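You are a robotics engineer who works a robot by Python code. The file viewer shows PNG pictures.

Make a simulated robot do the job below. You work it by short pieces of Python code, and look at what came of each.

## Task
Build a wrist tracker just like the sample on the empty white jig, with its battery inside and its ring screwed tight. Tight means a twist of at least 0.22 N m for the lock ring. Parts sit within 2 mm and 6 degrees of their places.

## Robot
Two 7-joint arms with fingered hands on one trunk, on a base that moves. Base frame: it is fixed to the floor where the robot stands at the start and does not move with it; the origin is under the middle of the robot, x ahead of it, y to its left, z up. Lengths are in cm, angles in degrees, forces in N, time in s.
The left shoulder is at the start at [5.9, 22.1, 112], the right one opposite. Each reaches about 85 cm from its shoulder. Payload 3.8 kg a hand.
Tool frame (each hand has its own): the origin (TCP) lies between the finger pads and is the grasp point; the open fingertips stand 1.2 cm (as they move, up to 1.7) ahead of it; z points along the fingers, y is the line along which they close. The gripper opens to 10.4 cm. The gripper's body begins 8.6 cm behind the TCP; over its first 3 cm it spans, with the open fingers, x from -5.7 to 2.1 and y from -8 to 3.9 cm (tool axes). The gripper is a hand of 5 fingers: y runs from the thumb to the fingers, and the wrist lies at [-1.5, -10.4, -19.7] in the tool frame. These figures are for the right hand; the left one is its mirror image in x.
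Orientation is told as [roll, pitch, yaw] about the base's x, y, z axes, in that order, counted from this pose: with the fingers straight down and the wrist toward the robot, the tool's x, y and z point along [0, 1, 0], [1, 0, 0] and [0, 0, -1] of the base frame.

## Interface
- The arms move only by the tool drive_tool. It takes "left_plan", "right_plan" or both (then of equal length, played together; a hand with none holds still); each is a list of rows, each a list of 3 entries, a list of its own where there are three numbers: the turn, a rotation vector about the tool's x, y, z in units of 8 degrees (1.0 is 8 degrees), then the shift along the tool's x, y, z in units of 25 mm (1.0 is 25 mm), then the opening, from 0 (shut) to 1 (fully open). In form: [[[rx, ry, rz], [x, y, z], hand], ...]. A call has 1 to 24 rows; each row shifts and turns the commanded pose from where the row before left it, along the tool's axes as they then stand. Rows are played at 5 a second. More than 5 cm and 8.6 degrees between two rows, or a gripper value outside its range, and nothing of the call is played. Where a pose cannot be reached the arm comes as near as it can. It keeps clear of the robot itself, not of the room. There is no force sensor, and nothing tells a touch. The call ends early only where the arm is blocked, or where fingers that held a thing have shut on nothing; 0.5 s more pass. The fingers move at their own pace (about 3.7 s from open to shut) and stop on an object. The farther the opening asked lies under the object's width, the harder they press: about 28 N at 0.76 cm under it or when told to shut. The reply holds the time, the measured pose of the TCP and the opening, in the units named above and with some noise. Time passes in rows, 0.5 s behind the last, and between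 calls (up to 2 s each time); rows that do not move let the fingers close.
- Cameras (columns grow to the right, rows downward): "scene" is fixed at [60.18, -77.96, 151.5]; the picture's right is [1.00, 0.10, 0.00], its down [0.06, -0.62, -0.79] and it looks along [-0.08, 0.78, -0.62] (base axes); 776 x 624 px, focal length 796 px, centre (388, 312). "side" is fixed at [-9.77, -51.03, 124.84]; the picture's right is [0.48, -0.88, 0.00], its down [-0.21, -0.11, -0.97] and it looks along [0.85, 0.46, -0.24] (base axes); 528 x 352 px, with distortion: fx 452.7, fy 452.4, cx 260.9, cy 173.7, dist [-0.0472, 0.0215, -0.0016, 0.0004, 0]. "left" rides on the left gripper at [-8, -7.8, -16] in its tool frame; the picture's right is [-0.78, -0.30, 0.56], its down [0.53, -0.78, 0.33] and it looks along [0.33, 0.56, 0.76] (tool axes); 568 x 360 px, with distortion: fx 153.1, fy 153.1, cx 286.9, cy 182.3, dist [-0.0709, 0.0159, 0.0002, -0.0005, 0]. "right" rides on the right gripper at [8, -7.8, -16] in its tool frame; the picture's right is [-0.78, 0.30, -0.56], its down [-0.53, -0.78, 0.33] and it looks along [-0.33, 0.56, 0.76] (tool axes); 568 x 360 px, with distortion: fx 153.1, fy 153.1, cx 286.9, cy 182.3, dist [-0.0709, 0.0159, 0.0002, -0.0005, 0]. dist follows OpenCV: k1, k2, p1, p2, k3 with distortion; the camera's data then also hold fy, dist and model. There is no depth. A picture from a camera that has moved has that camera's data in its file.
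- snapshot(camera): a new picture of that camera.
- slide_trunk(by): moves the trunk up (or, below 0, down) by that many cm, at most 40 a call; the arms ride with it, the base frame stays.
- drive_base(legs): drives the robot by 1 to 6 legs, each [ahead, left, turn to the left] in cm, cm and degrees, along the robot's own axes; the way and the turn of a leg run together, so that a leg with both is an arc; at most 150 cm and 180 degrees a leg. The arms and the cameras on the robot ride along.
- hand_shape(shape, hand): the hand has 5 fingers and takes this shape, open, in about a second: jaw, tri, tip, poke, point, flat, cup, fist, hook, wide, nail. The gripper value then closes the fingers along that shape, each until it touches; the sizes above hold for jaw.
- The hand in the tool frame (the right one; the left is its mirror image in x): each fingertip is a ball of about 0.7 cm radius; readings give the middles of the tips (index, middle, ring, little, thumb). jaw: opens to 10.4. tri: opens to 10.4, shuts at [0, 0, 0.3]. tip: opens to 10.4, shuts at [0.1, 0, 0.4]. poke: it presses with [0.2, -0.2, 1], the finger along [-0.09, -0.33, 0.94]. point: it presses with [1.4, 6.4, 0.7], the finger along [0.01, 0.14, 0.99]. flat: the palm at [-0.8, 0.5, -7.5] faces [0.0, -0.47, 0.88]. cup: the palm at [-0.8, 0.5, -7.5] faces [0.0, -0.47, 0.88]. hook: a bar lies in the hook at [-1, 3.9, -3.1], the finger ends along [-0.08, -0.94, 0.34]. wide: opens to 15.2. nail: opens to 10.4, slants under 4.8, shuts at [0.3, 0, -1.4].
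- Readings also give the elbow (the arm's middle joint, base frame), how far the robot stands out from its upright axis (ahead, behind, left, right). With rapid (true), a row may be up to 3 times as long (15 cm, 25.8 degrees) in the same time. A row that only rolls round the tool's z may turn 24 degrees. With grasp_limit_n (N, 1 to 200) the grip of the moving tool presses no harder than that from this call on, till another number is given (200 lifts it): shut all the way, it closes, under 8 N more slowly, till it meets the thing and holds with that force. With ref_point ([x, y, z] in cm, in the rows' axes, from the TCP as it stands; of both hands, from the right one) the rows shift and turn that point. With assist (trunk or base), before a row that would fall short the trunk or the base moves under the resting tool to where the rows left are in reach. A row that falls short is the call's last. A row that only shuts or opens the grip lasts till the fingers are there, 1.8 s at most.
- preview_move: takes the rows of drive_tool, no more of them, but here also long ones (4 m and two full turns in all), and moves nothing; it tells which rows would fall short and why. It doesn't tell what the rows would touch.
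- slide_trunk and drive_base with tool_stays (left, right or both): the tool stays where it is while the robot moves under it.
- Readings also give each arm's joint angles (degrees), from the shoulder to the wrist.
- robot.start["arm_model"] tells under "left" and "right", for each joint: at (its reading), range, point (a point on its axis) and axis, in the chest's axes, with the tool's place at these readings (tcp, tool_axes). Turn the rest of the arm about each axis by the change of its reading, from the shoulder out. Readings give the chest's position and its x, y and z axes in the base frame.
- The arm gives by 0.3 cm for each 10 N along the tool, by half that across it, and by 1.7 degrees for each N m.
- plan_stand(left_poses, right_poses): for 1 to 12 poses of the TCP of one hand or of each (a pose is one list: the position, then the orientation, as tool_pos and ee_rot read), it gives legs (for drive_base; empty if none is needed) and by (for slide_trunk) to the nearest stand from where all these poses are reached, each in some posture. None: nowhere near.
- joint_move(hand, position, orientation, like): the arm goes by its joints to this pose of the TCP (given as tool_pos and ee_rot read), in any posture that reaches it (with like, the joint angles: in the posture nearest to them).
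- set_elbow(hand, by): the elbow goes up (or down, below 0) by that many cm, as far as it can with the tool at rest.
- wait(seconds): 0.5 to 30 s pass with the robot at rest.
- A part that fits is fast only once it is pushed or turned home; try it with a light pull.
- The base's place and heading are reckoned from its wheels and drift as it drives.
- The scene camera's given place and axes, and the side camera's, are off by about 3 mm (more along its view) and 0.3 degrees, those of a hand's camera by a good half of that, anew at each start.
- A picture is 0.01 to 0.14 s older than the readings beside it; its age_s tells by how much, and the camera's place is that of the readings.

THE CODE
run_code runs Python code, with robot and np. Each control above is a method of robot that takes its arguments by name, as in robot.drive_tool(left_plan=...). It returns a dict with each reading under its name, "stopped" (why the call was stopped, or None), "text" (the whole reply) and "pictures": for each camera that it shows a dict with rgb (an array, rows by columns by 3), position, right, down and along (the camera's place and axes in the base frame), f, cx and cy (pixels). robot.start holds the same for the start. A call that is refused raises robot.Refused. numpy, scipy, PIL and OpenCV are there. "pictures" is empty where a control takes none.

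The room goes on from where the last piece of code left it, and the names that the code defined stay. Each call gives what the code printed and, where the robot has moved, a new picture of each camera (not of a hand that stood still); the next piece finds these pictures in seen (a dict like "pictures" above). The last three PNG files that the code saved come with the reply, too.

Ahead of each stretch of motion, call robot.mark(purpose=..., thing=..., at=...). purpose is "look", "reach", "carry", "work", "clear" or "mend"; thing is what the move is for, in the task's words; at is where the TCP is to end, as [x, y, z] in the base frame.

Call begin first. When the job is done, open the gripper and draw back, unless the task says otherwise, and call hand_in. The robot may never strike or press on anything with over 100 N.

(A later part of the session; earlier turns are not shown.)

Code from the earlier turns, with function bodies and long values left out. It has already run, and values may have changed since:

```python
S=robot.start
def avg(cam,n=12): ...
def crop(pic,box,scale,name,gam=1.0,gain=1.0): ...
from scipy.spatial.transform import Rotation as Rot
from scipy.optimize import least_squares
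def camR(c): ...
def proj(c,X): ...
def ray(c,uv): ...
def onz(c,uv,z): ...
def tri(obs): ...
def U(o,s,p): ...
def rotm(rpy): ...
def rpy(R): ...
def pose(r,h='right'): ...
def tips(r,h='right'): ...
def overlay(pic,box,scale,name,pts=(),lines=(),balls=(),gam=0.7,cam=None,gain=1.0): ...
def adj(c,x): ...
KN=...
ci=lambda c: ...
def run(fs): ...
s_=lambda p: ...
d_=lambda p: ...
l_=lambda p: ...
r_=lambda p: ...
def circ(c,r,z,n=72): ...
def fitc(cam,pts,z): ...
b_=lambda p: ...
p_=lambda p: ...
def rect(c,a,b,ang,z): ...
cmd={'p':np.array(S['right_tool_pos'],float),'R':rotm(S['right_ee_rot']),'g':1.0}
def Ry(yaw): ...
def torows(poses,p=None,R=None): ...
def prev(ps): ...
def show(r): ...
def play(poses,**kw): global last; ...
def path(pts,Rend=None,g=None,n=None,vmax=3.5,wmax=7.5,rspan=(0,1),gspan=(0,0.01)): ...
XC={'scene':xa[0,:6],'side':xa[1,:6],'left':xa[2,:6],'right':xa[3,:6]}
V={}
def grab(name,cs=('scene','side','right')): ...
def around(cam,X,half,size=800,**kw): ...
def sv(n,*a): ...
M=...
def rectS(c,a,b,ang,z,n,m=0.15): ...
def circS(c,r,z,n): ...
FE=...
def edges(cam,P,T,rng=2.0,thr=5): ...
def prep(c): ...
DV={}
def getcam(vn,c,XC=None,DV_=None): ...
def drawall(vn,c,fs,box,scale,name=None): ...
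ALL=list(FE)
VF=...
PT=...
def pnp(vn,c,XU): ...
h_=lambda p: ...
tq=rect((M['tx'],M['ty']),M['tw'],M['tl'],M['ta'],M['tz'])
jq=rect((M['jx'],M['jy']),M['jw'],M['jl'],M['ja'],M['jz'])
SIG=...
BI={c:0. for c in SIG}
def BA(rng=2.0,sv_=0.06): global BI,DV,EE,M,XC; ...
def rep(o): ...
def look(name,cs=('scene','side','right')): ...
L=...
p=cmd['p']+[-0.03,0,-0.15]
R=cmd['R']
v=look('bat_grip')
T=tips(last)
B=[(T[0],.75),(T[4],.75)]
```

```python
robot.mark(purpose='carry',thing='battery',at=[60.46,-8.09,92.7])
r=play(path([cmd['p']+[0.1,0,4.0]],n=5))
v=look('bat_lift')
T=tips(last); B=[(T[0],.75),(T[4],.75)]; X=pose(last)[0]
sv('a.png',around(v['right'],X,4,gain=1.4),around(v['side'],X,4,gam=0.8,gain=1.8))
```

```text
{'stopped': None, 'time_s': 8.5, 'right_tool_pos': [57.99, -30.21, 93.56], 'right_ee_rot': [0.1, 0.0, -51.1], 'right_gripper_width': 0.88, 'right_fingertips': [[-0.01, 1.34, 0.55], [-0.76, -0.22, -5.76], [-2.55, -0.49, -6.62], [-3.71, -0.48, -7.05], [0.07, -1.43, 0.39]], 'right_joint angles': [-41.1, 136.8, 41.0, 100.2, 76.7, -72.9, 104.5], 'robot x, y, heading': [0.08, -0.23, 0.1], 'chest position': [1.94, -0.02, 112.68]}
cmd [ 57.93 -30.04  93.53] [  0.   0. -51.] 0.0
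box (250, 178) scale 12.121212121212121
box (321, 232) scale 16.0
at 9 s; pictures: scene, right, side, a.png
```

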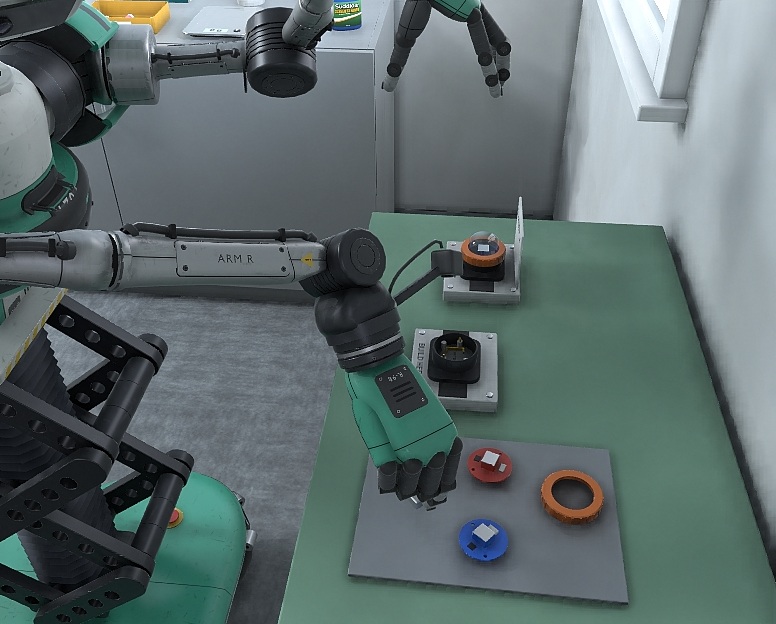

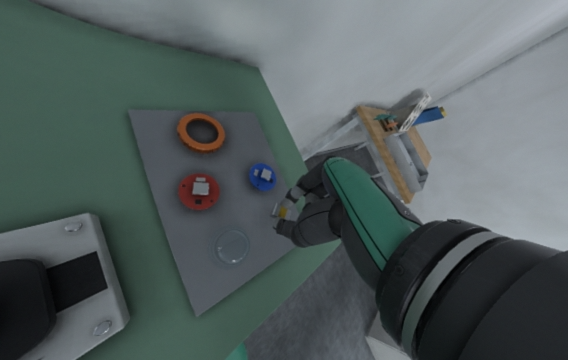

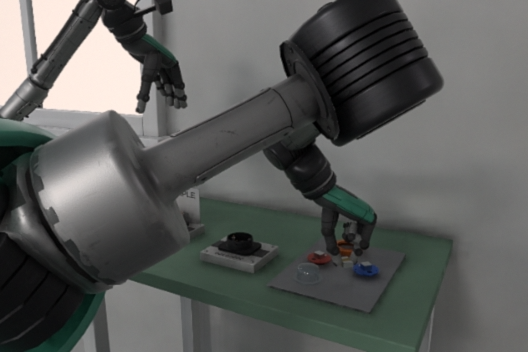

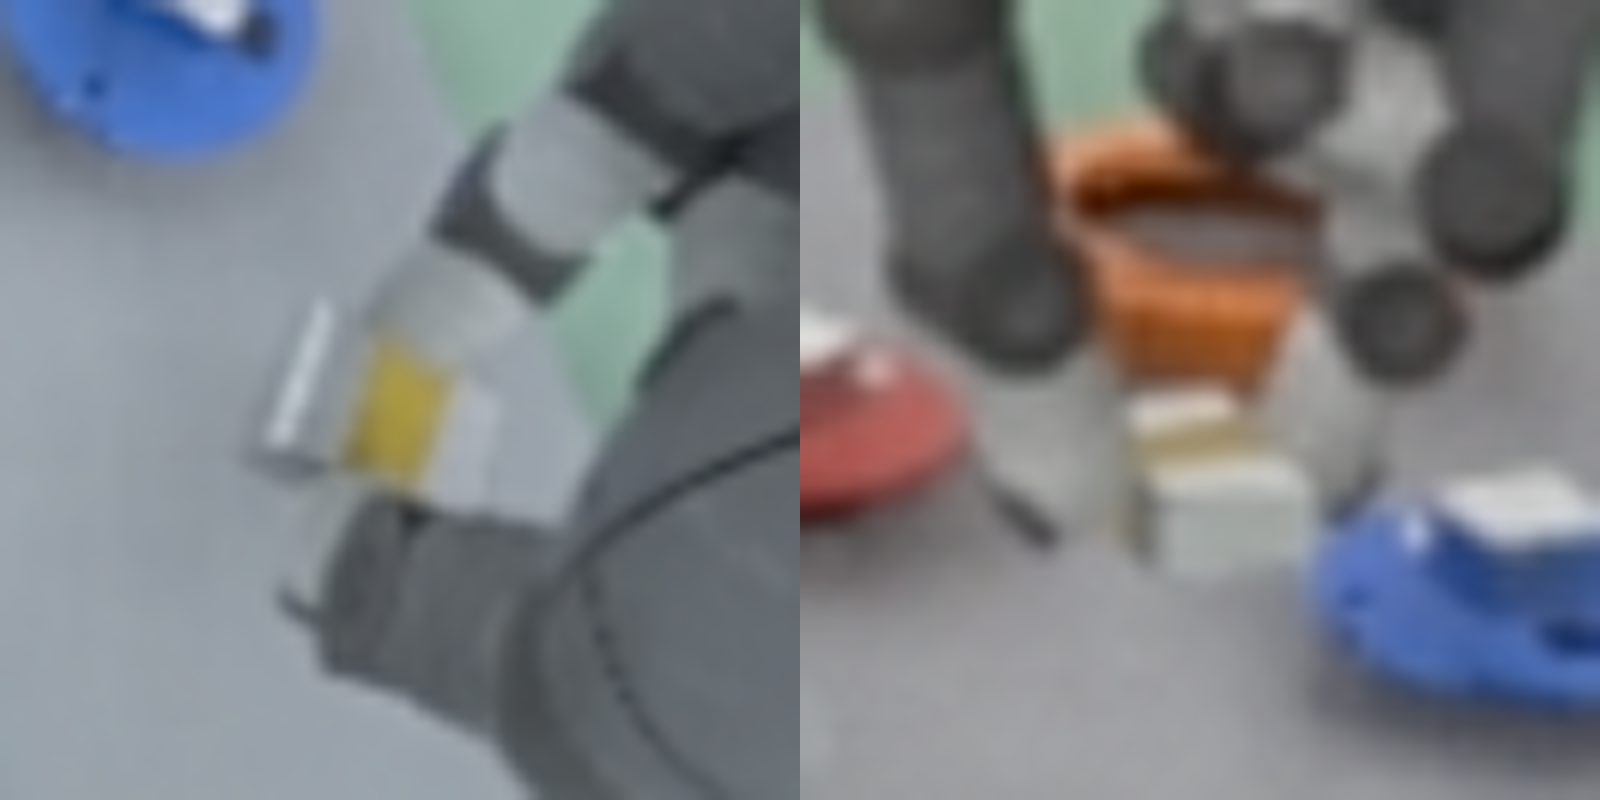

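```python
def hp(vn):
    """true hand pose of a view: from the hand camera's reported pose plus its per-view correction"""
    r=V[vn]['r']; p,R=pose(r); c0=adj(V[vn]['right'],XC['right']); c1=getcam(vn,'right')
    D=camR(c1).T@camR(c0); return c1['position']+D@(p-c0['position']),Rot.from_matrix(D@R).as_matrix()
fs=['jig','tray','ringi','ringo','blue','red','bblk','rblk']
VF[('bat_down','right')]=fs+['bat'];VF[('bat_grip','right')]=fs;VF[('bat_lift','right')]=fs
T=tips(V['bat_down']['r'])
PT+=[('bat_down','right',T[0],U((229,148),10.204,(600,518)),0.7),('bat_down','right',T[4],U((229,148),10.204,(491,832)),0.7),
     ('bat_down','side',T[4],U((314,241),13.33,(225,540)),0.5),('bat_down','side',T[0],U((314,241),13.33,(551,516)),0.5)]
BA(2.0); rep(BA(1.2))
def fitobj(obs,x0=np.zeros(6),w=None):
    """obs: (view,cam,point in object,uv); object frame = tool frame moved by x"""
    def f(x):
        Ro=Rot.from_rotvec(x[3:],degrees=True).as_matrix(); r=[]
        for vn,c,P,u in obs:
            p,R=hp(vn); r.append(proj(getcam(vn,c),p+R@(x[:3]+Ro@np.array(P)))-u)
        return np.concatenate(r+[x[3:]/30])
    s=least_squares(f,x0); return s.x,s.fun
a_=lambda p:U((250,178),12.12,p); b_=lambda p:U((321,232),16,p); n='bat_lift'
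ob=[(n,'right',(1.2,.85,0),a_((320,295))),(n,'right',(1.2,-.85,0),a_((265,443))),(n,'right',(-1.2,.85,0),a_((505,392))),(n,'right',(-1.2,-.85,0),a_((478,522))),
(n,'side',(-1.2,-.85,0),b_((362,478))),(n,'side',(-1.2,.85,0),b_((515,468))),(n,'side',(-1.2,-.85,1),b_((365,575))),(n,'side',(1.2,.85,0),b_((428,388)))]
print(fitobj(ob))
```

```text
({('start', 'scene'): (251, 0.14), ('start', 'side'): (157, 0.15), ('start', 'left'): (214, 0.14), ('start', 'right'): (167, 0.12), ('bat_hover', 'right'): (195, 0.13), ('bat_down', 'right'): (185, 0.11), ('bat_grip', 'right'): (168, 0.13), ('bat_lift', 'right'): (182, 0.11)}, array([ 0.6 , -0.77,  1.34, -0.28, -0.17, -0.4 ,  0.4 ,  0.94, -0.06, -0.41,  0.72,  0.46,  0.36, -0.13, -0.42, -0.01,  0.47,  0.72,  0.28,  0.11,  0.78,
        1.03,  0.8 ,  0.22, -0.14,  0.19, -0.19,  0.34,  0.08,  0.53,  0.05, -0.16,  0.01, -0.18]))
{'jx': 60.43, 'jy': -8.11, 'ja': -0.32, 'jw': 10.02, 'jl': 12.0, 'jz': 89.64, 'sx': 63.51, 'sy': 11.86, 'sa': -0.23, 'tx': 64.4, 'ty': -27.53, 'ta': -1.29, 'tw': 24.93, 'tl': 17.91, 'tz': 88.41, 'rx': 72.55, 'ry': -26.04, 'ri': 2.05, 'ro': 2.9, 'rz': 89.67, 'bx': 63.91, 'by': -32.14, 'br': 2.26, 'bz': 89.5, 'ba': 48.59, 'kw': 1.41, 'kl': 1.62, 'kz': 90.51, 'ex': 64.51, 'ey': -23.06, 'ea': -22.52, 'ax': 57.87, 'ay': -29.92, 'aa': 38.7, 'al': 2.42, 'aw': 1.7, 'az': 89.38}
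{'scene': array([-0.03, -0.16,  0.11,  0.12, -0.45,  0.31]), 'side': array([-0.08, -0.08,  0.1 ,  0.05,  0.04, -0.12]), 'left': array([-0.05, -0.08, -0.06,  0.02, -0.04,  0.43]), 'right': array([-0.05, -0.21,  0.32, -0.08, -0.22, -0.02])} {'scene': np.float64(-0.10452749638292153), 'side': np.float64(0.10555087865764018), 'left': np.float64(0.18699091783677865), 'right': np.float64(0.0363373006550262)} {('bat_hover', 'right'): array([ 0.02, -0.08,  0.06,  0.03,  0.02,  0.02]), ('start', 'right'): array([-0.01,  0.03, -0.03, -0.01, -0.03, -0.  ]), ('bat_down', 'right'): array([ 0.02,  0.09, -0.03, -0.02,  0.01, -0.04]), ('bat_grip', 'right'): array([ 0.01, -0.11,  0.  ,  0.01, -0.01,  0.05]), ('bat_lift', 'right'): array([-0.07, -0.04,  0.03,  0.02, -0.02, -0.03])}
(array([ 0.03, -0.04,  0.2 ,  2.  , -4.96, -3.19]), array([-0.26, -0.27,  0.37, -0.17,  0.33, -0.54, -0.43,  0.93,  0.28,  0.04,  0.3 , -0.02, -0.21, -0.19, -0.36,  0.26,  0.07, -0.17, -0.11]))
at 9 s; pictures: none, as the robot has not moved
```

```python
r=play(path([(58.3,-28,97),(60.45,-10,98),(60.45,-8.13,94.4)],Ry(-3.5),rspan=(0,0.95)))
v=look('bat_over')
X=pose(last)[0]; CC=np.array([M['jx'],M['jy']])
L=[circ(CC,2.38,92.12),rect(CC,10,12,M['ja'],M['jz'])]
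sv('a.png',around(v['right'],X-[0,0,1.5],5,gain=1.3,gam=0.6),around(v['side'],X-[0,0,1],4,gam=0.6,gain=1.5))
sv('b.png',around(v['scene'],X-[0,0,1],4.5,1000,gam=0.6,lines=L))
drawall('bat_over','right',ALL,(100,60,420,340),4,'c.png');
```

```text
{'stopped': None, 'time_s': 11.2, 'right_tool_pos': [60.71, -8.17, 94.25], 'right_ee_rot': [0.2, 0.0, -3.6], 'right_gripper_width': 0.91, 'right_fingertips': [[-0.01, 1.34, 0.55], [-0.76, -0.22, -5.76], [-2.42, -0.43, -6.5], [-3.71, -0.48, -7.05], [0.15, -1.43, 0.25]], 'right_joint angles': [-65.3, 146.6, 74.9, 95.7, 66.2, -67.9, 73.2], 'robot x, y, heading': [0.08, -0.23, 0.1], 'chest position': [1.94, -0.02, 112.64]}
cmd [60.45 -8.13 94.4 ] [ 0.   0.  -3.5] 0.0
box (240, 174) scale 10.526315789473685
box (219, 210) scale 19.047619047619047
box (418, 300) scale 12.5
at 11 s; pictures: scene, right, side, a.png, b.png, c.png
```

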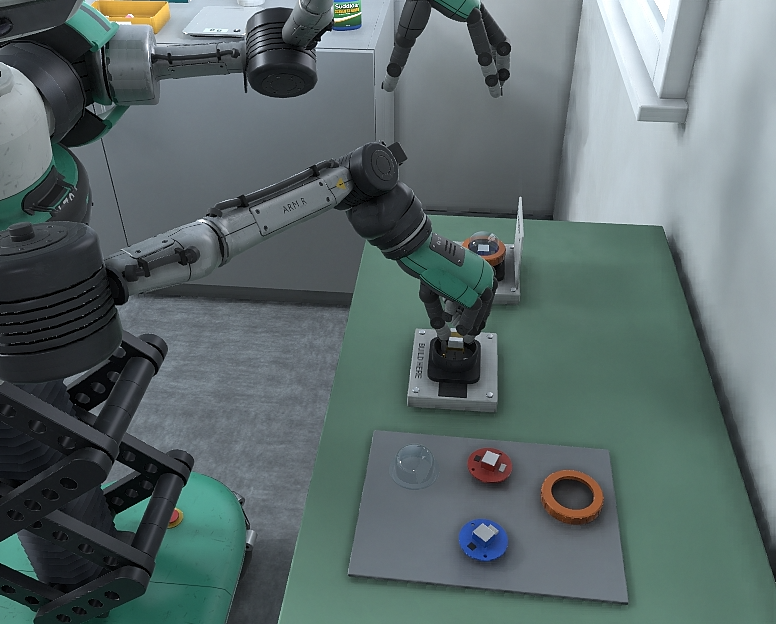

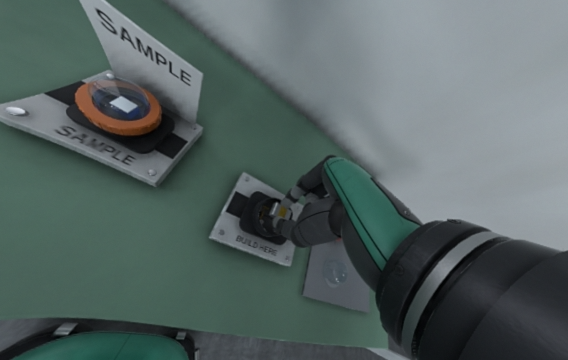

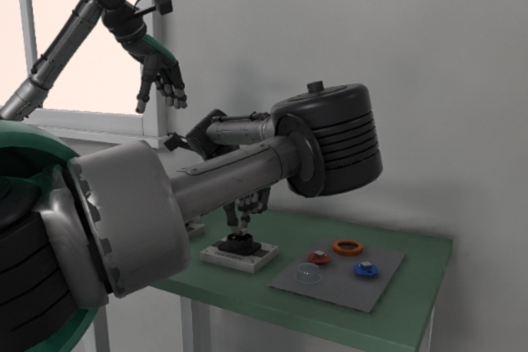

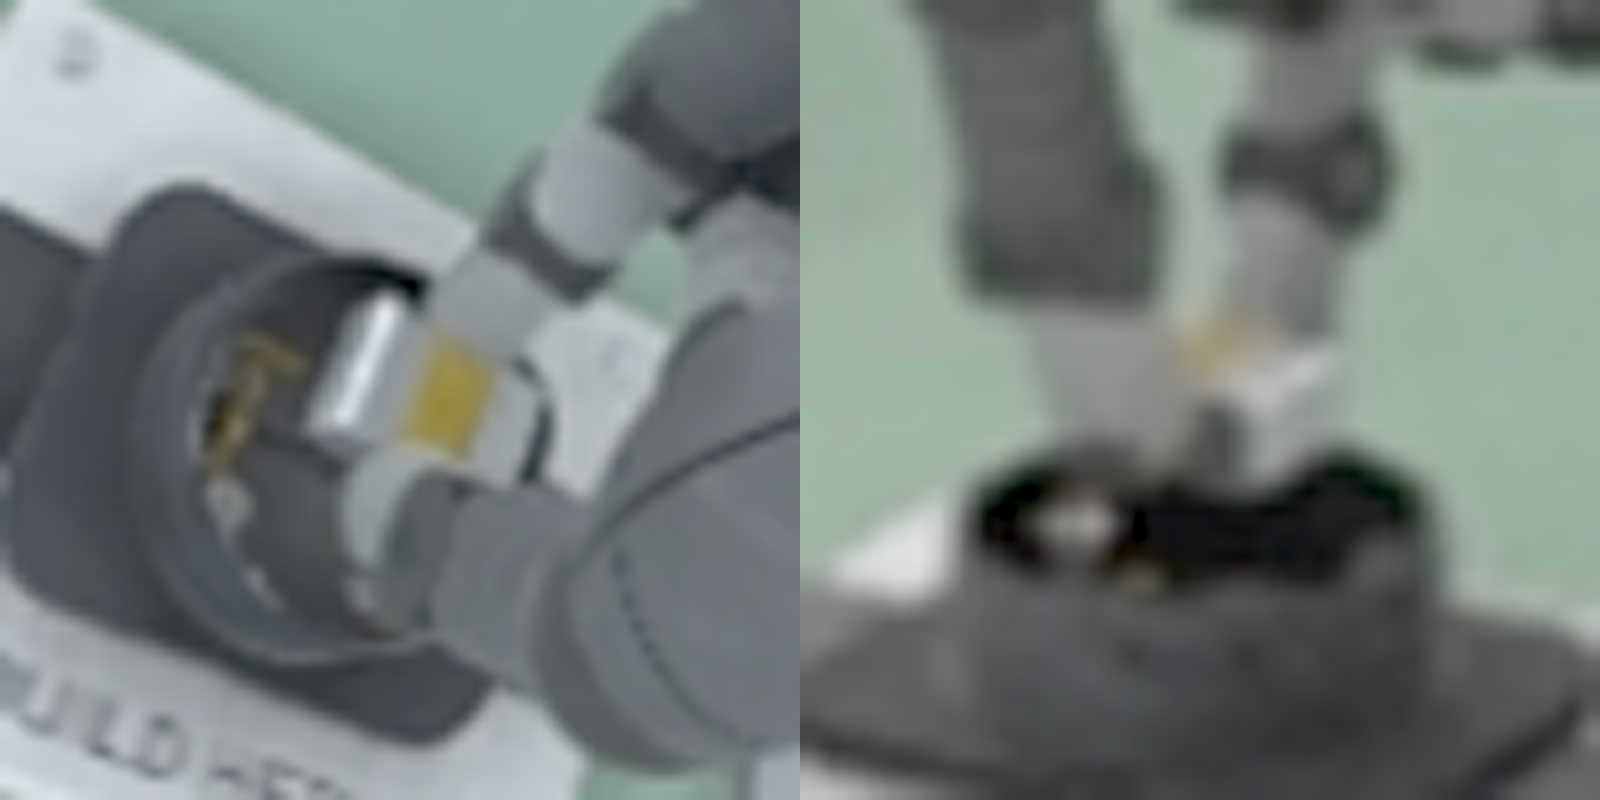

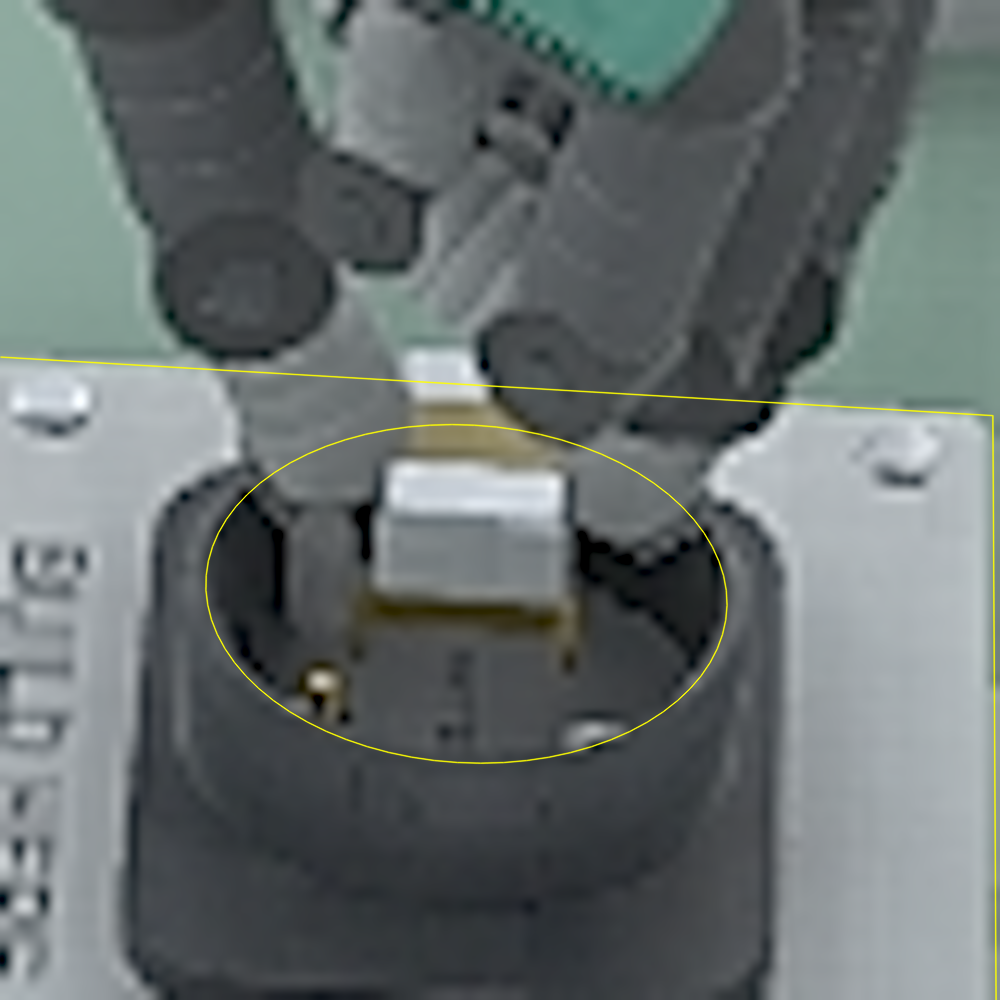

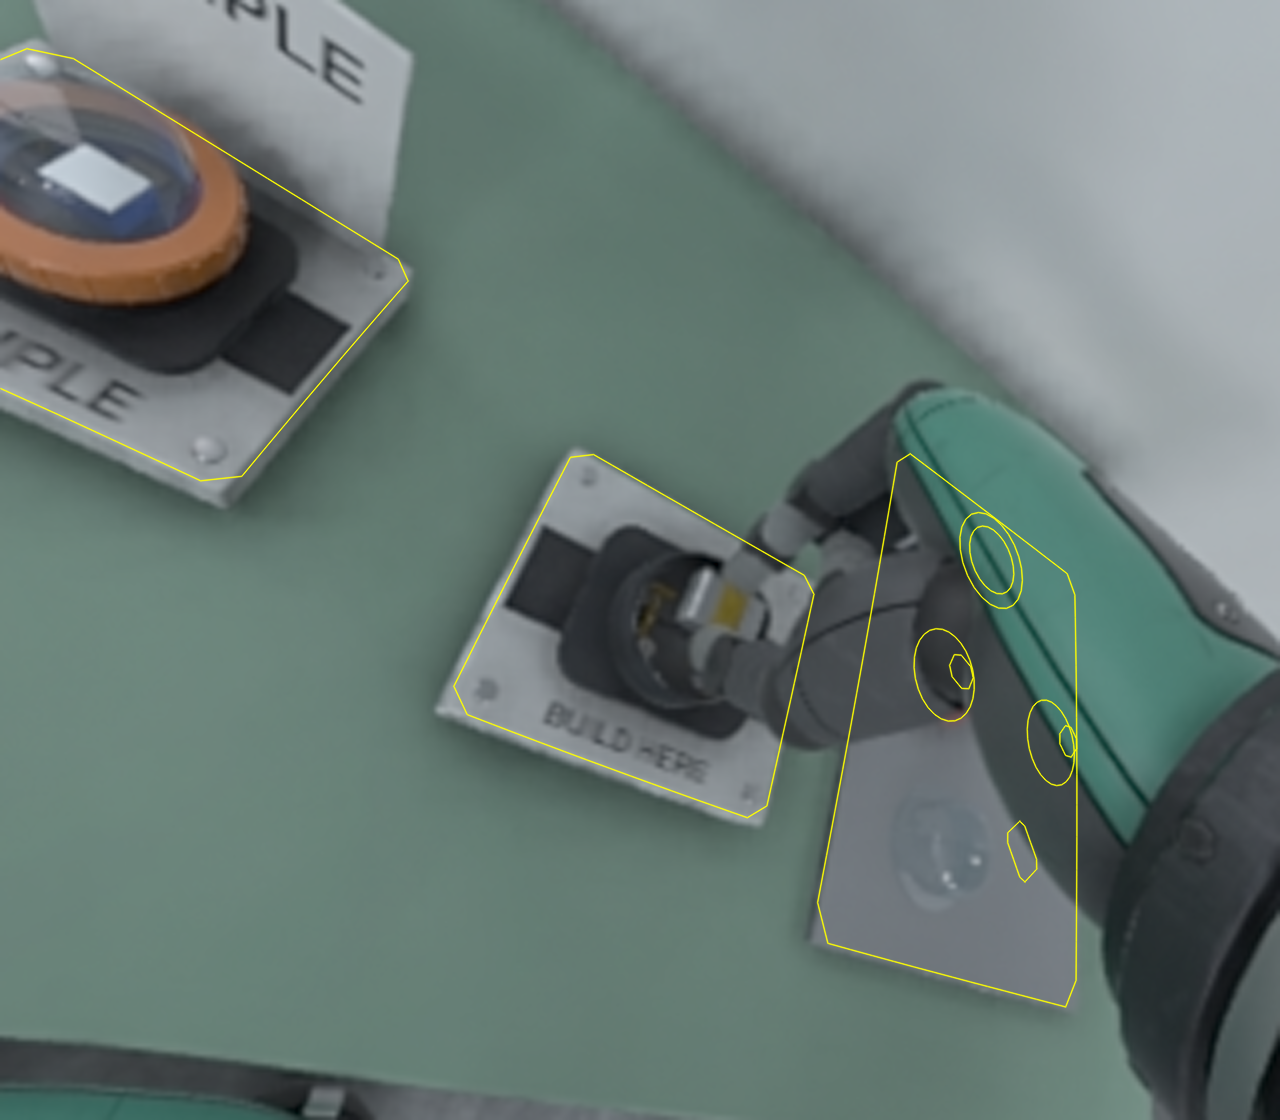

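```python
VF[('bat_over','right')]=['jig','sam','tray']
BA(2.0,0.08); rep(BA(1.2,0.08))
a_=lambda p:U((240,174),10.526,p); c_=lambda p:U((418,300),12.5,p); b_=lambda p:U((219,210),19.05,p); n='bat_over'
ob2=[(n,'right',(1.2,.85,0),a_((385,292))),(n,'right',(1.2,-.85,0),a_((335,425))),(n,'right',(-1.2,.85,0),a_((542,388))),
(n,'scene',(-1.2,-.85,0),c_((381,510))),(n,'scene',(-1.2,.85,0),c_((567,519))),(n,'scene',(-1.2,-.85,1),c_((375,592))),(n,'scene',(-1.2,.85,1),c_((563,603))),(n,'scene',(1.2,-.85,0),c_((398,348))),
(n,'side',(-1.2,.85,0),b_((540,342))),(n,'side',(-1.2,-.85,0),b_((445,400))),(n,'side',(-1.2,-.85,1),b_((445,497)))]
x,e=fitobj(ob2); print(x,e)
def world(vn,x):
    p,R=hp(vn); return p+R@x[:3],rpy(R@Rot.from_rotvec(x[3:],degrees=True).as_matrix())
print(world(n,x),hp(n)[0],rpy(hp(n)[1])); xb=x
SC=getcam('start','scene');SD=getcam('start','side');H=getcam(n,'right')
for k,o in {'corner R':[(SC,s_((612,365))),(H,a_((255,345)))],'tip R':[(SC,s_((610,405))),(H,a_((300,360)))],'corner L':[(SC,s_((378,352))),(H,a_((218,465)))]}.items(): print(k,tri(o))
for z in[90.1,90.2,90.3]: print(z,onz(SC,s_((610,437)),z),onz(SC,s_((490,392)),z),onz(SC,s_((374,428)),z))
v={c:getcam(n,c) for c in ['scene','side','right']}
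CC=np.array([M['jx'],M['jy']])
L=[rect(CC,1.7,2.4,-0.3,90.2),rect(CC,1.7,2.4,-0.3,90.55),circ(CC,2.35,92.15),circ(CC,2.35,90.2)]
sv('a.png',around(SC,[*CC,91],3,gam=0.5,lines=L),around(H,[*CC,91],3,gam=0.5,gain=1.3,lines=L))
crop(H,(50,55,200,160),8,'b.png',0.7,1.3);
```

```text
({('start', 'scene'): (249, 0.13), ('start', 'side'): (157, 0.16), ('start', 'left'): (213, 0.14), ('start', 'right'): (168, 0.11), ('bat_hover', 'right'): (195, 0.13), ('bat_down', 'right'): (185, 0.12), ('bat_grip', 'right'): (168, 0.12), ('bat_lift', 'right'): (181, 0.12), ('bat_over', 'right'): (98, 0.15)}, array([ 0.7 , -0.71,  1.42, -0.2 ,  0.02, -0.51,  0.54,  0.82,  0.09, -0.42,  0.86,  0.46,  0.49, -0.13, -0.49, -0.05,  0.43,  0.72,  0.17,  0.01,  0.62,
        0.95,  0.83,  0.18, -0.13,  0.16, -0.3 ,  0.24, -0.09,  0.45,  0.07, -0.2 ,  0.02, -0.22]))
{'jx': 60.41, 'jy': -8.09, 'ja': -0.27, 'jw': 10.02, 'jl': 12.03, 'jz': 89.63, 'sx': 63.51, 'sy': 11.87, 'sa': -0.24, 'tx': 64.4, 'ty': -27.53, 'ta': -1.25, 'tw': 24.93, 'tl': 17.91, 'tz': 88.41, 'rx': 72.54, 'ry': -26.03, 'ri': 2.05, 'ro': 2.9, 'rz': 89.67, 'bx': 63.91, 'by': -32.14, 'br': 2.26, 'bz': 89.5, 'ba': 48.62, 'kw': 1.41, 'kl': 1.63, 'kz': 90.5, 'ex': 64.5, 'ey': -23.06, 'ea': -22.35, 'ax': 57.86, 'ay': -29.92, 'aa': 38.83, 'al': 2.42, 'aw': 1.71, 'az': 89.38}
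{'scene': array([-0.03, -0.15,  0.09,  0.12, -0.45,  0.3 ]), 'side': array([-0.07, -0.07,  0.06,  0.05,  0.02, -0.13]), 'left': array([-0.07, -0.07, -0.07,  0.01, -0.04,  0.43]), 'right': array([-0.01, -0.17,  0.34, -0.03, -0.27, -0.02])} {'scene': np.float64(-0.11132646875120805), 'side': np.float64(0.09452357702973391), 'left': np.float64(0.17955829417785701), 'right': np.float64(0.04343754118211553)} {('bat_hover', 'right'): array([ 0.01, -0.09,  0.04,  0.01,  0.03,  0.03]), ('start', 'right'): array([-0.  ,  0.05, -0.05, -0.02, -0.03, -0.  ]), ('bat_down', 'right'): array([ 0.01,  0.07, -0.05, -0.04,  0.01, -0.04]), ('bat_grip', 'right'): array([-0.  , -0.12, -0.02, -0.  , -0.02,  0.07]), ('bat_lift', 'right'): array([-0.09, -0.05,  0.02,  0.  , -0.02, -0.03]), ('bat_over', 'right'): array([ 0.08, -0.01,  0.12,  0.08, -0.02, -0.02])}
[ 0.13 -0.34  0.19 -2.59 -0.03 -0.55] [-0.07  0.32 -0.27 -0.07 -0.17  0.06 -0.39  0.04 -0.07  0.16  0.17  0.27  0.22  0.24  0.17 -0.45 -0.   -0.23  0.08 -0.21  0.24 -0.46 -0.09 -0.   -0.02]
(array([60.49, -8.1 , 94.02]), array([ 0.19, -2.63, -2.99])) [60.82 -8.25 94.21] [ 0.23 -0.04 -3.53]
corner R (array([61.41, -6.76, 90.91]), array([[-0.07,  0.02],
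       [ 0.02, -0.08]]))
tip R (array([61.42, -7.4 , 91.03]), array([[ 0.12, -0.04],
       [-0.03,  0.15]]))
corner L (array([59.56, -6.83, 91.  ]), array([[ 0.76, -0.2 ],
       [-0.19,  0.86]]))
90.1 [61.43 -6.73 90.1 ] [60.41 -6.24 90.1 ] [59.46 -6.79 90.1 ]
90.2 [61.43 -6.85 90.2 ] [60.41 -6.36 90.2 ] [59.46 -6.91 90.2 ]
90.3 [61.43 -6.96 90.3 ] [60.41 -6.48 90.3 ] [59.46 -7.02 90.3 ]
box (428, 328) scale 15.384615384615385
box (248, 194) scale 18.181818181818183
at 11 s; pictures: a.png, b.png
```

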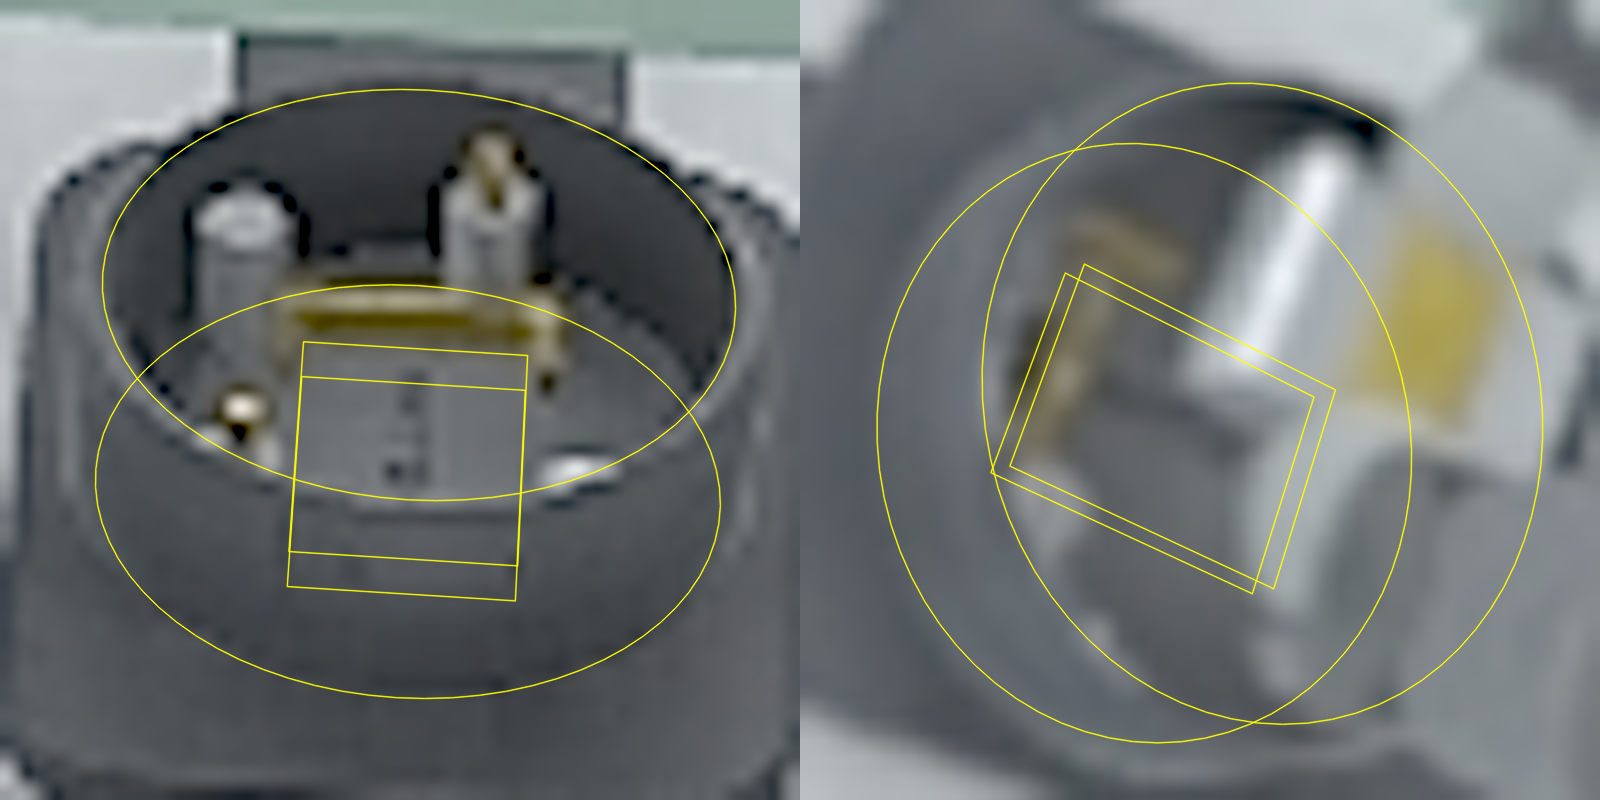

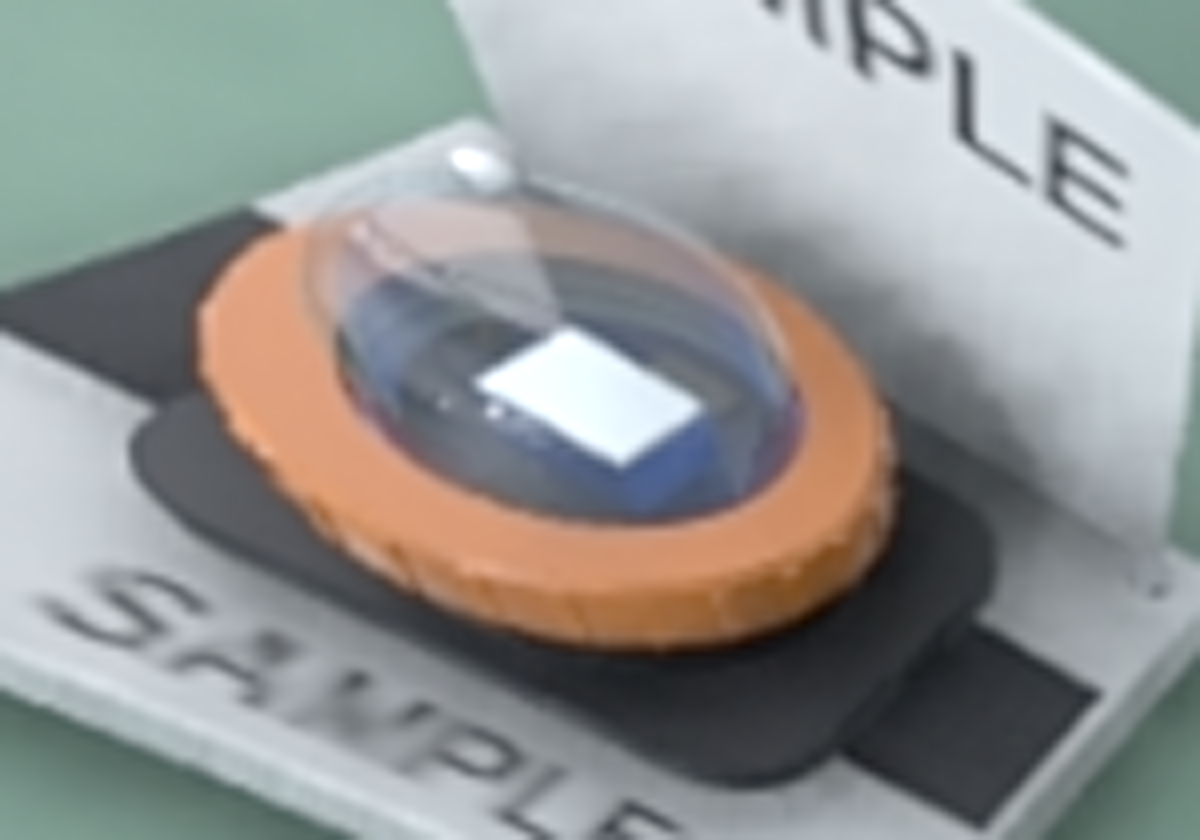

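```python
for vn in V:
    p,R=pose(V[vn]['r']); c=V[vn]['right']; print(vn,R.T@(c['position']-p),(camR(c)@R).ravel()*100)
p,R=pose(S); c=V['start']['right']; MP=R.T@(c['position']-p); MR=camR(c)@R
def hp(vn):
    c0=adj(V[vn]['right'],XC['right']); c1=getcam(vn,'right'); c=V[vn]['right']
    R=Rot.from_matrix(camR(c).T@MR).as_matrix(); p=c['position']-R@MP
    D=camR(c1).T@camR(c0); return c1['position']+D@(p-c0['position']),Rot.from_matrix(D@R).as_matrix()
for vn in V: print(vn,hp(vn)[0],rpy(hp(vn)[1]))
ob2=[o for o in ob2 if not(o[1]=='scene' and o[2]==(1.2,-.85,0))]
x,e=fitobj(ob+ob2); print(x,e); print(world('bat_over',x)); xb=x
def boxlines(vn,x,a=1.2,b=.85,h=1.0):
    p,R=hp(vn); Ro=Rot.from_rotvec(x[3:],degrees=True).as_matrix(); f=lambda Q:p+(x[:3]+np.array(Q)@Ro.T)@R.T
    c=[(a,b),(a,-b),(-a,-b),(-a,b),(a,b)]
    return [f([(i,j,0) for i,j in c]),f([(i,j,h) for i,j in c])]+[f([(i,j,0),(i,j,h)]) for i,j in c[:4]]
n='bat_over';X=hp(n)[0];L=boxlines(n,x)
sv('a.png',*[around(getcam(n,c),X,2.5,600,lines=L,gain=1.2) for c in ['scene','side','right']])
n='bat_lift';X=hp(n)[0];L=boxlines(n,x)
sv('b.png',*[around(getcam(n,c),X,2.5,600,lines=L,gain=1.2) for c in ['scene','side','right']])
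```

```text
bat_hover [  7.98  -7.88 -16.03] [-77.61  29.67 -55.64 -53.52 -77.66  33.25 -33.34  55.58  76.14]
start [  7.96  -7.73 -16.09] [-77.48  29.68 -55.82 -53.62 -77.63  33.15 -33.5   55.61  76.06]
bat_down [  7.9   -7.71 -15.95] [-77.78  29.65 -55.43 -53.36 -77.76  33.27 -33.23  55.45  76.3 ]
bat_grip [  7.82  -7.89 -15.93] [-77.58  29.65 -55.7  -53.5  -77.72  33.14 -33.46  55.51  76.15]
bat_lift [  7.87  -7.81 -16.09] [-77.66  29.7  -55.58 -53.4  -77.83  33.03 -33.45  55.32  76.29]
bat_over [  8.    -8.1  -16.17] [-77.63  29.41 -55.75 -53.37 -77.74  33.3  -33.54  55.61  76.04]
bat_hover [ 58.03 -29.72  92.4 ] [  0.13   0.08 -50.24]
start [ 40.77 -43.37 111.93] [0.02 0.03 0.  ]
bat_down [ 57.9  -29.94  89.66] [  0.11   0.12 -51.28]
bat_grip [ 57.89 -29.99  89.69] [  0.12  -0.15 -51.3 ]
bat_lift [ 57.94 -30.1   93.47] [  0.21   0.19 -51.17]
bat_over [60.45 -8.19 94.29] [ 0.3  -0.1  -3.68]
[ 0.07  0.07  0.22  0.55 -1.85 -2.06] [ 0.   -0.23  0.23 -0.18 -0.04  0.12 -1.23  1.52 -0.13  0.83  0.    0.63 -0.62  0.46 -0.32  0.12 -0.18  0.35  0.26 -0.02  0.13 -0.42  0.17 -0.57  0.5  -0.05
  0.22 -0.19  0.3   0.17  0.17 -0.51  0.43 -0.91  0.57 -1.03  0.02 -0.06 -0.07]
(array([60.52, -8.12, 94.06]), array([-1.54,  0.47, -1.63]))
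box (433, 310) scale 13.043478260869565
box (225, 212) scale 21.428571428571427
box (262, 191) scale 14.285714285714286
box (393, 461) scale 10.714285714285714
box (329, 242) scale 18.75
box (262, 191) scale 14.285714285714286
at 11 s; pictures: a.png, b.png
```

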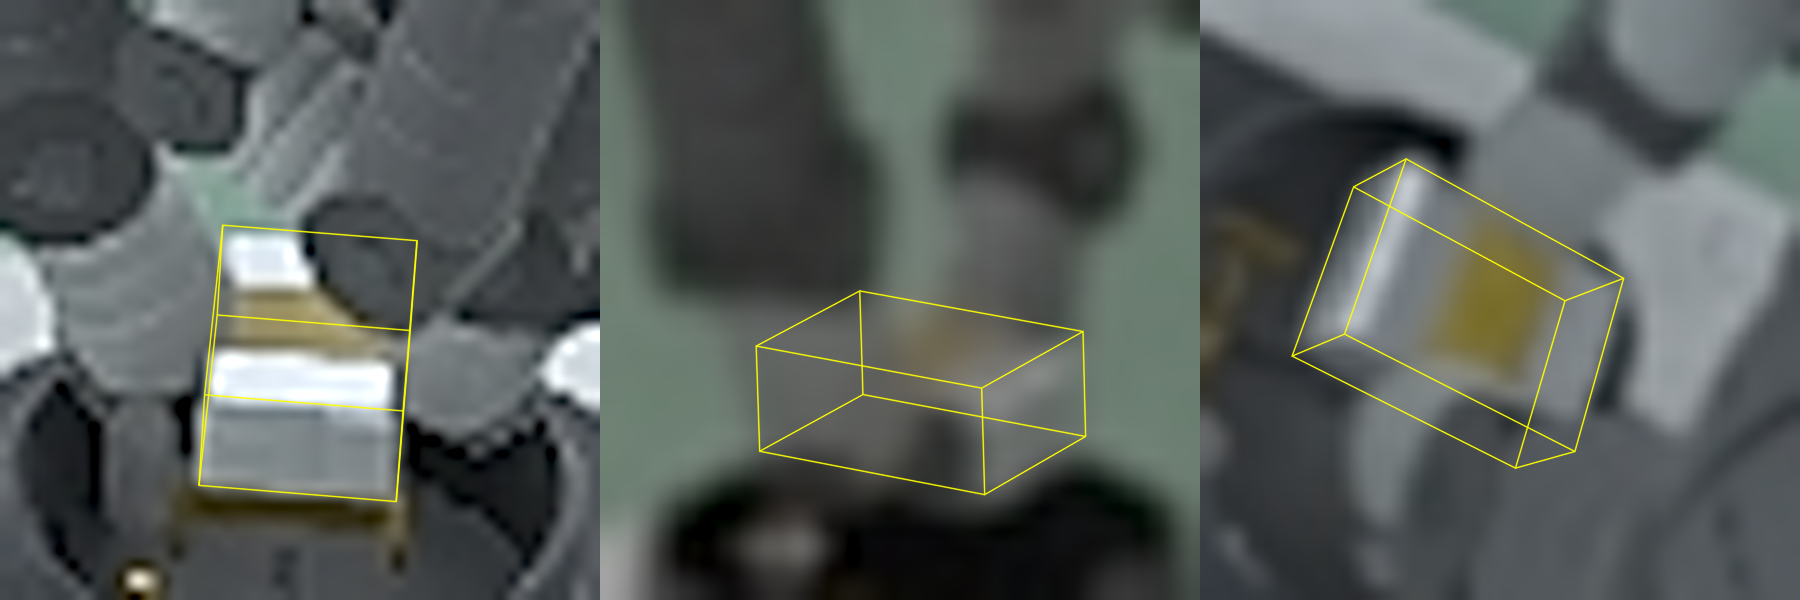

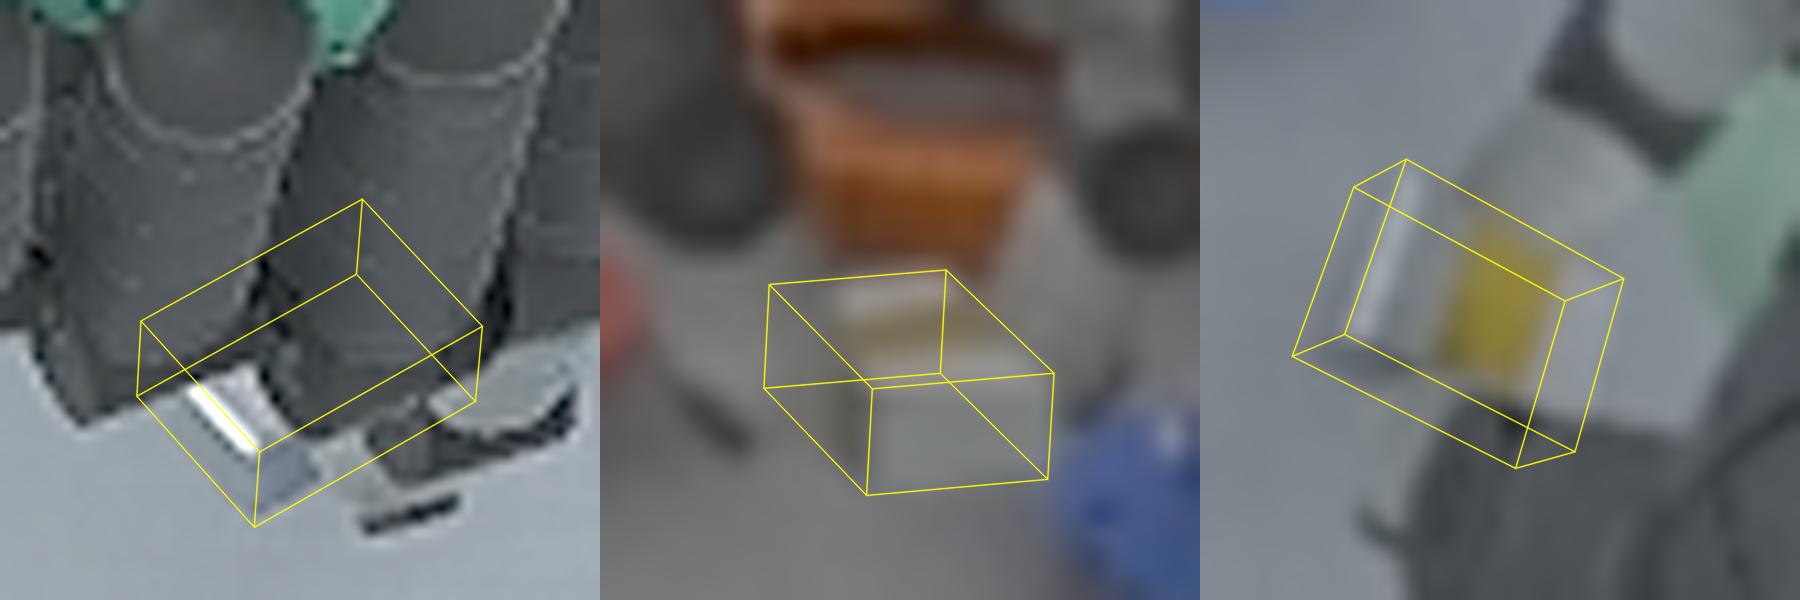

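```python
r=play(path([cmd['p']+[-0.05,0.02,-1.6]],Ry(-2.3),n=4))
n='bat_in'; look(n); VF[(n,'right')]=['jig','sam','tray']
def locate(vn,fs=('jig','sam','tray'),sv_=0.1):
    for rng in(2.5,1.2):
        cam=getcam(vn,'right'); E=[]
        for f in fs:
            P,T=FE[f](M); e=edges(cam,P,T,rng)
            if f in('tray','blue','red','ringo'):
                N=np.stack([-T[:,1],T[:,0],0*T[:,0]],1); d=cam['position']-P; k=(N*d).sum(1)/d[:,2]; e=[a for a in e if k[a[0]]<0.15]
            E+=[(P[a[0]],a[1],a[2],a[3]) for a in e]
        P,u,nn,sg=[np.array([a[i] for a in E]) for i in range(4)]
        def f(d):
            e=(((proj(adj(V[vn]['right'],XC['right']+d),P)-u)*nn).sum(1)-sg*BI['right'])/0.3
            return np.r_[np.sign(e)*np.sqrt(np.log1p(e*e))*0.7,d/sv_]
        DV[(vn,'right')]=least_squares(f,DV.get((vn,'right'),np.zeros(6))+1e-3).x
    p,R=hp(vn); print('hand',p,rpy(R),'dv',DV[(vn,'right')],len(E))
locate(n); print(world(n,xb))
X=hp(n)[0];L=boxlines(n,xb)
sv('a.png',*[around(getcam(n,c),X,3.2,600,lines=L,gam=0.55,gain=1.1) for c in ['scene','side','right']])
sv('b.png',*[around(getcam(n,c),X,3.2,900,gam=0.55,gain=1.1) for c in ['scene','right']])
```

```text
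{'stopped': None, 'time_s': 12.2, 'right_tool_pos': [60.62, -8.28, 92.9], 'right_ee_rot': [0.0, 0.0, -2.6], 'right_gripper_width': 0.91, 'right_fingertips': [[-0.01, 1.34, 0.55], [-0.76, -0.22, -5.76], [-2.42, -0.43, -6.5], [-3.71, -0.48, -7.05], [0.15, -1.43, 0.25]], 'right_joint angles': [-65.0, 146.7, 72.2, 96.1, 65.9, -65.1, 73.6], 'robot x, y, heading': [0.08, -0.23, 0.1], 'chest position': [1.95, -0.02, 112.64]}
cmd [60.4  -8.11 92.8 ] [ 0.   0.  -2.3] 0.0
hand [60.35 -8.2  92.76] [ 0.2   0.01 -2.47] dv [ 0.07  0.03  0.08  0.08 -0.03 -0.01] 88
(array([60.42, -8.13, 92.54]), array([-1.64,  0.58, -0.42]))
box (425, 314) scale 10.344827586206897
box (222, 217) scale 17.647058823529413
box (257, 186) scale 11.538461538461538
box (425, 314) scale 15.517241379310345
box (257, 186) scale 17.307692307692307
at 12 s; pictures: scene, right, side, a.png, b.png
```

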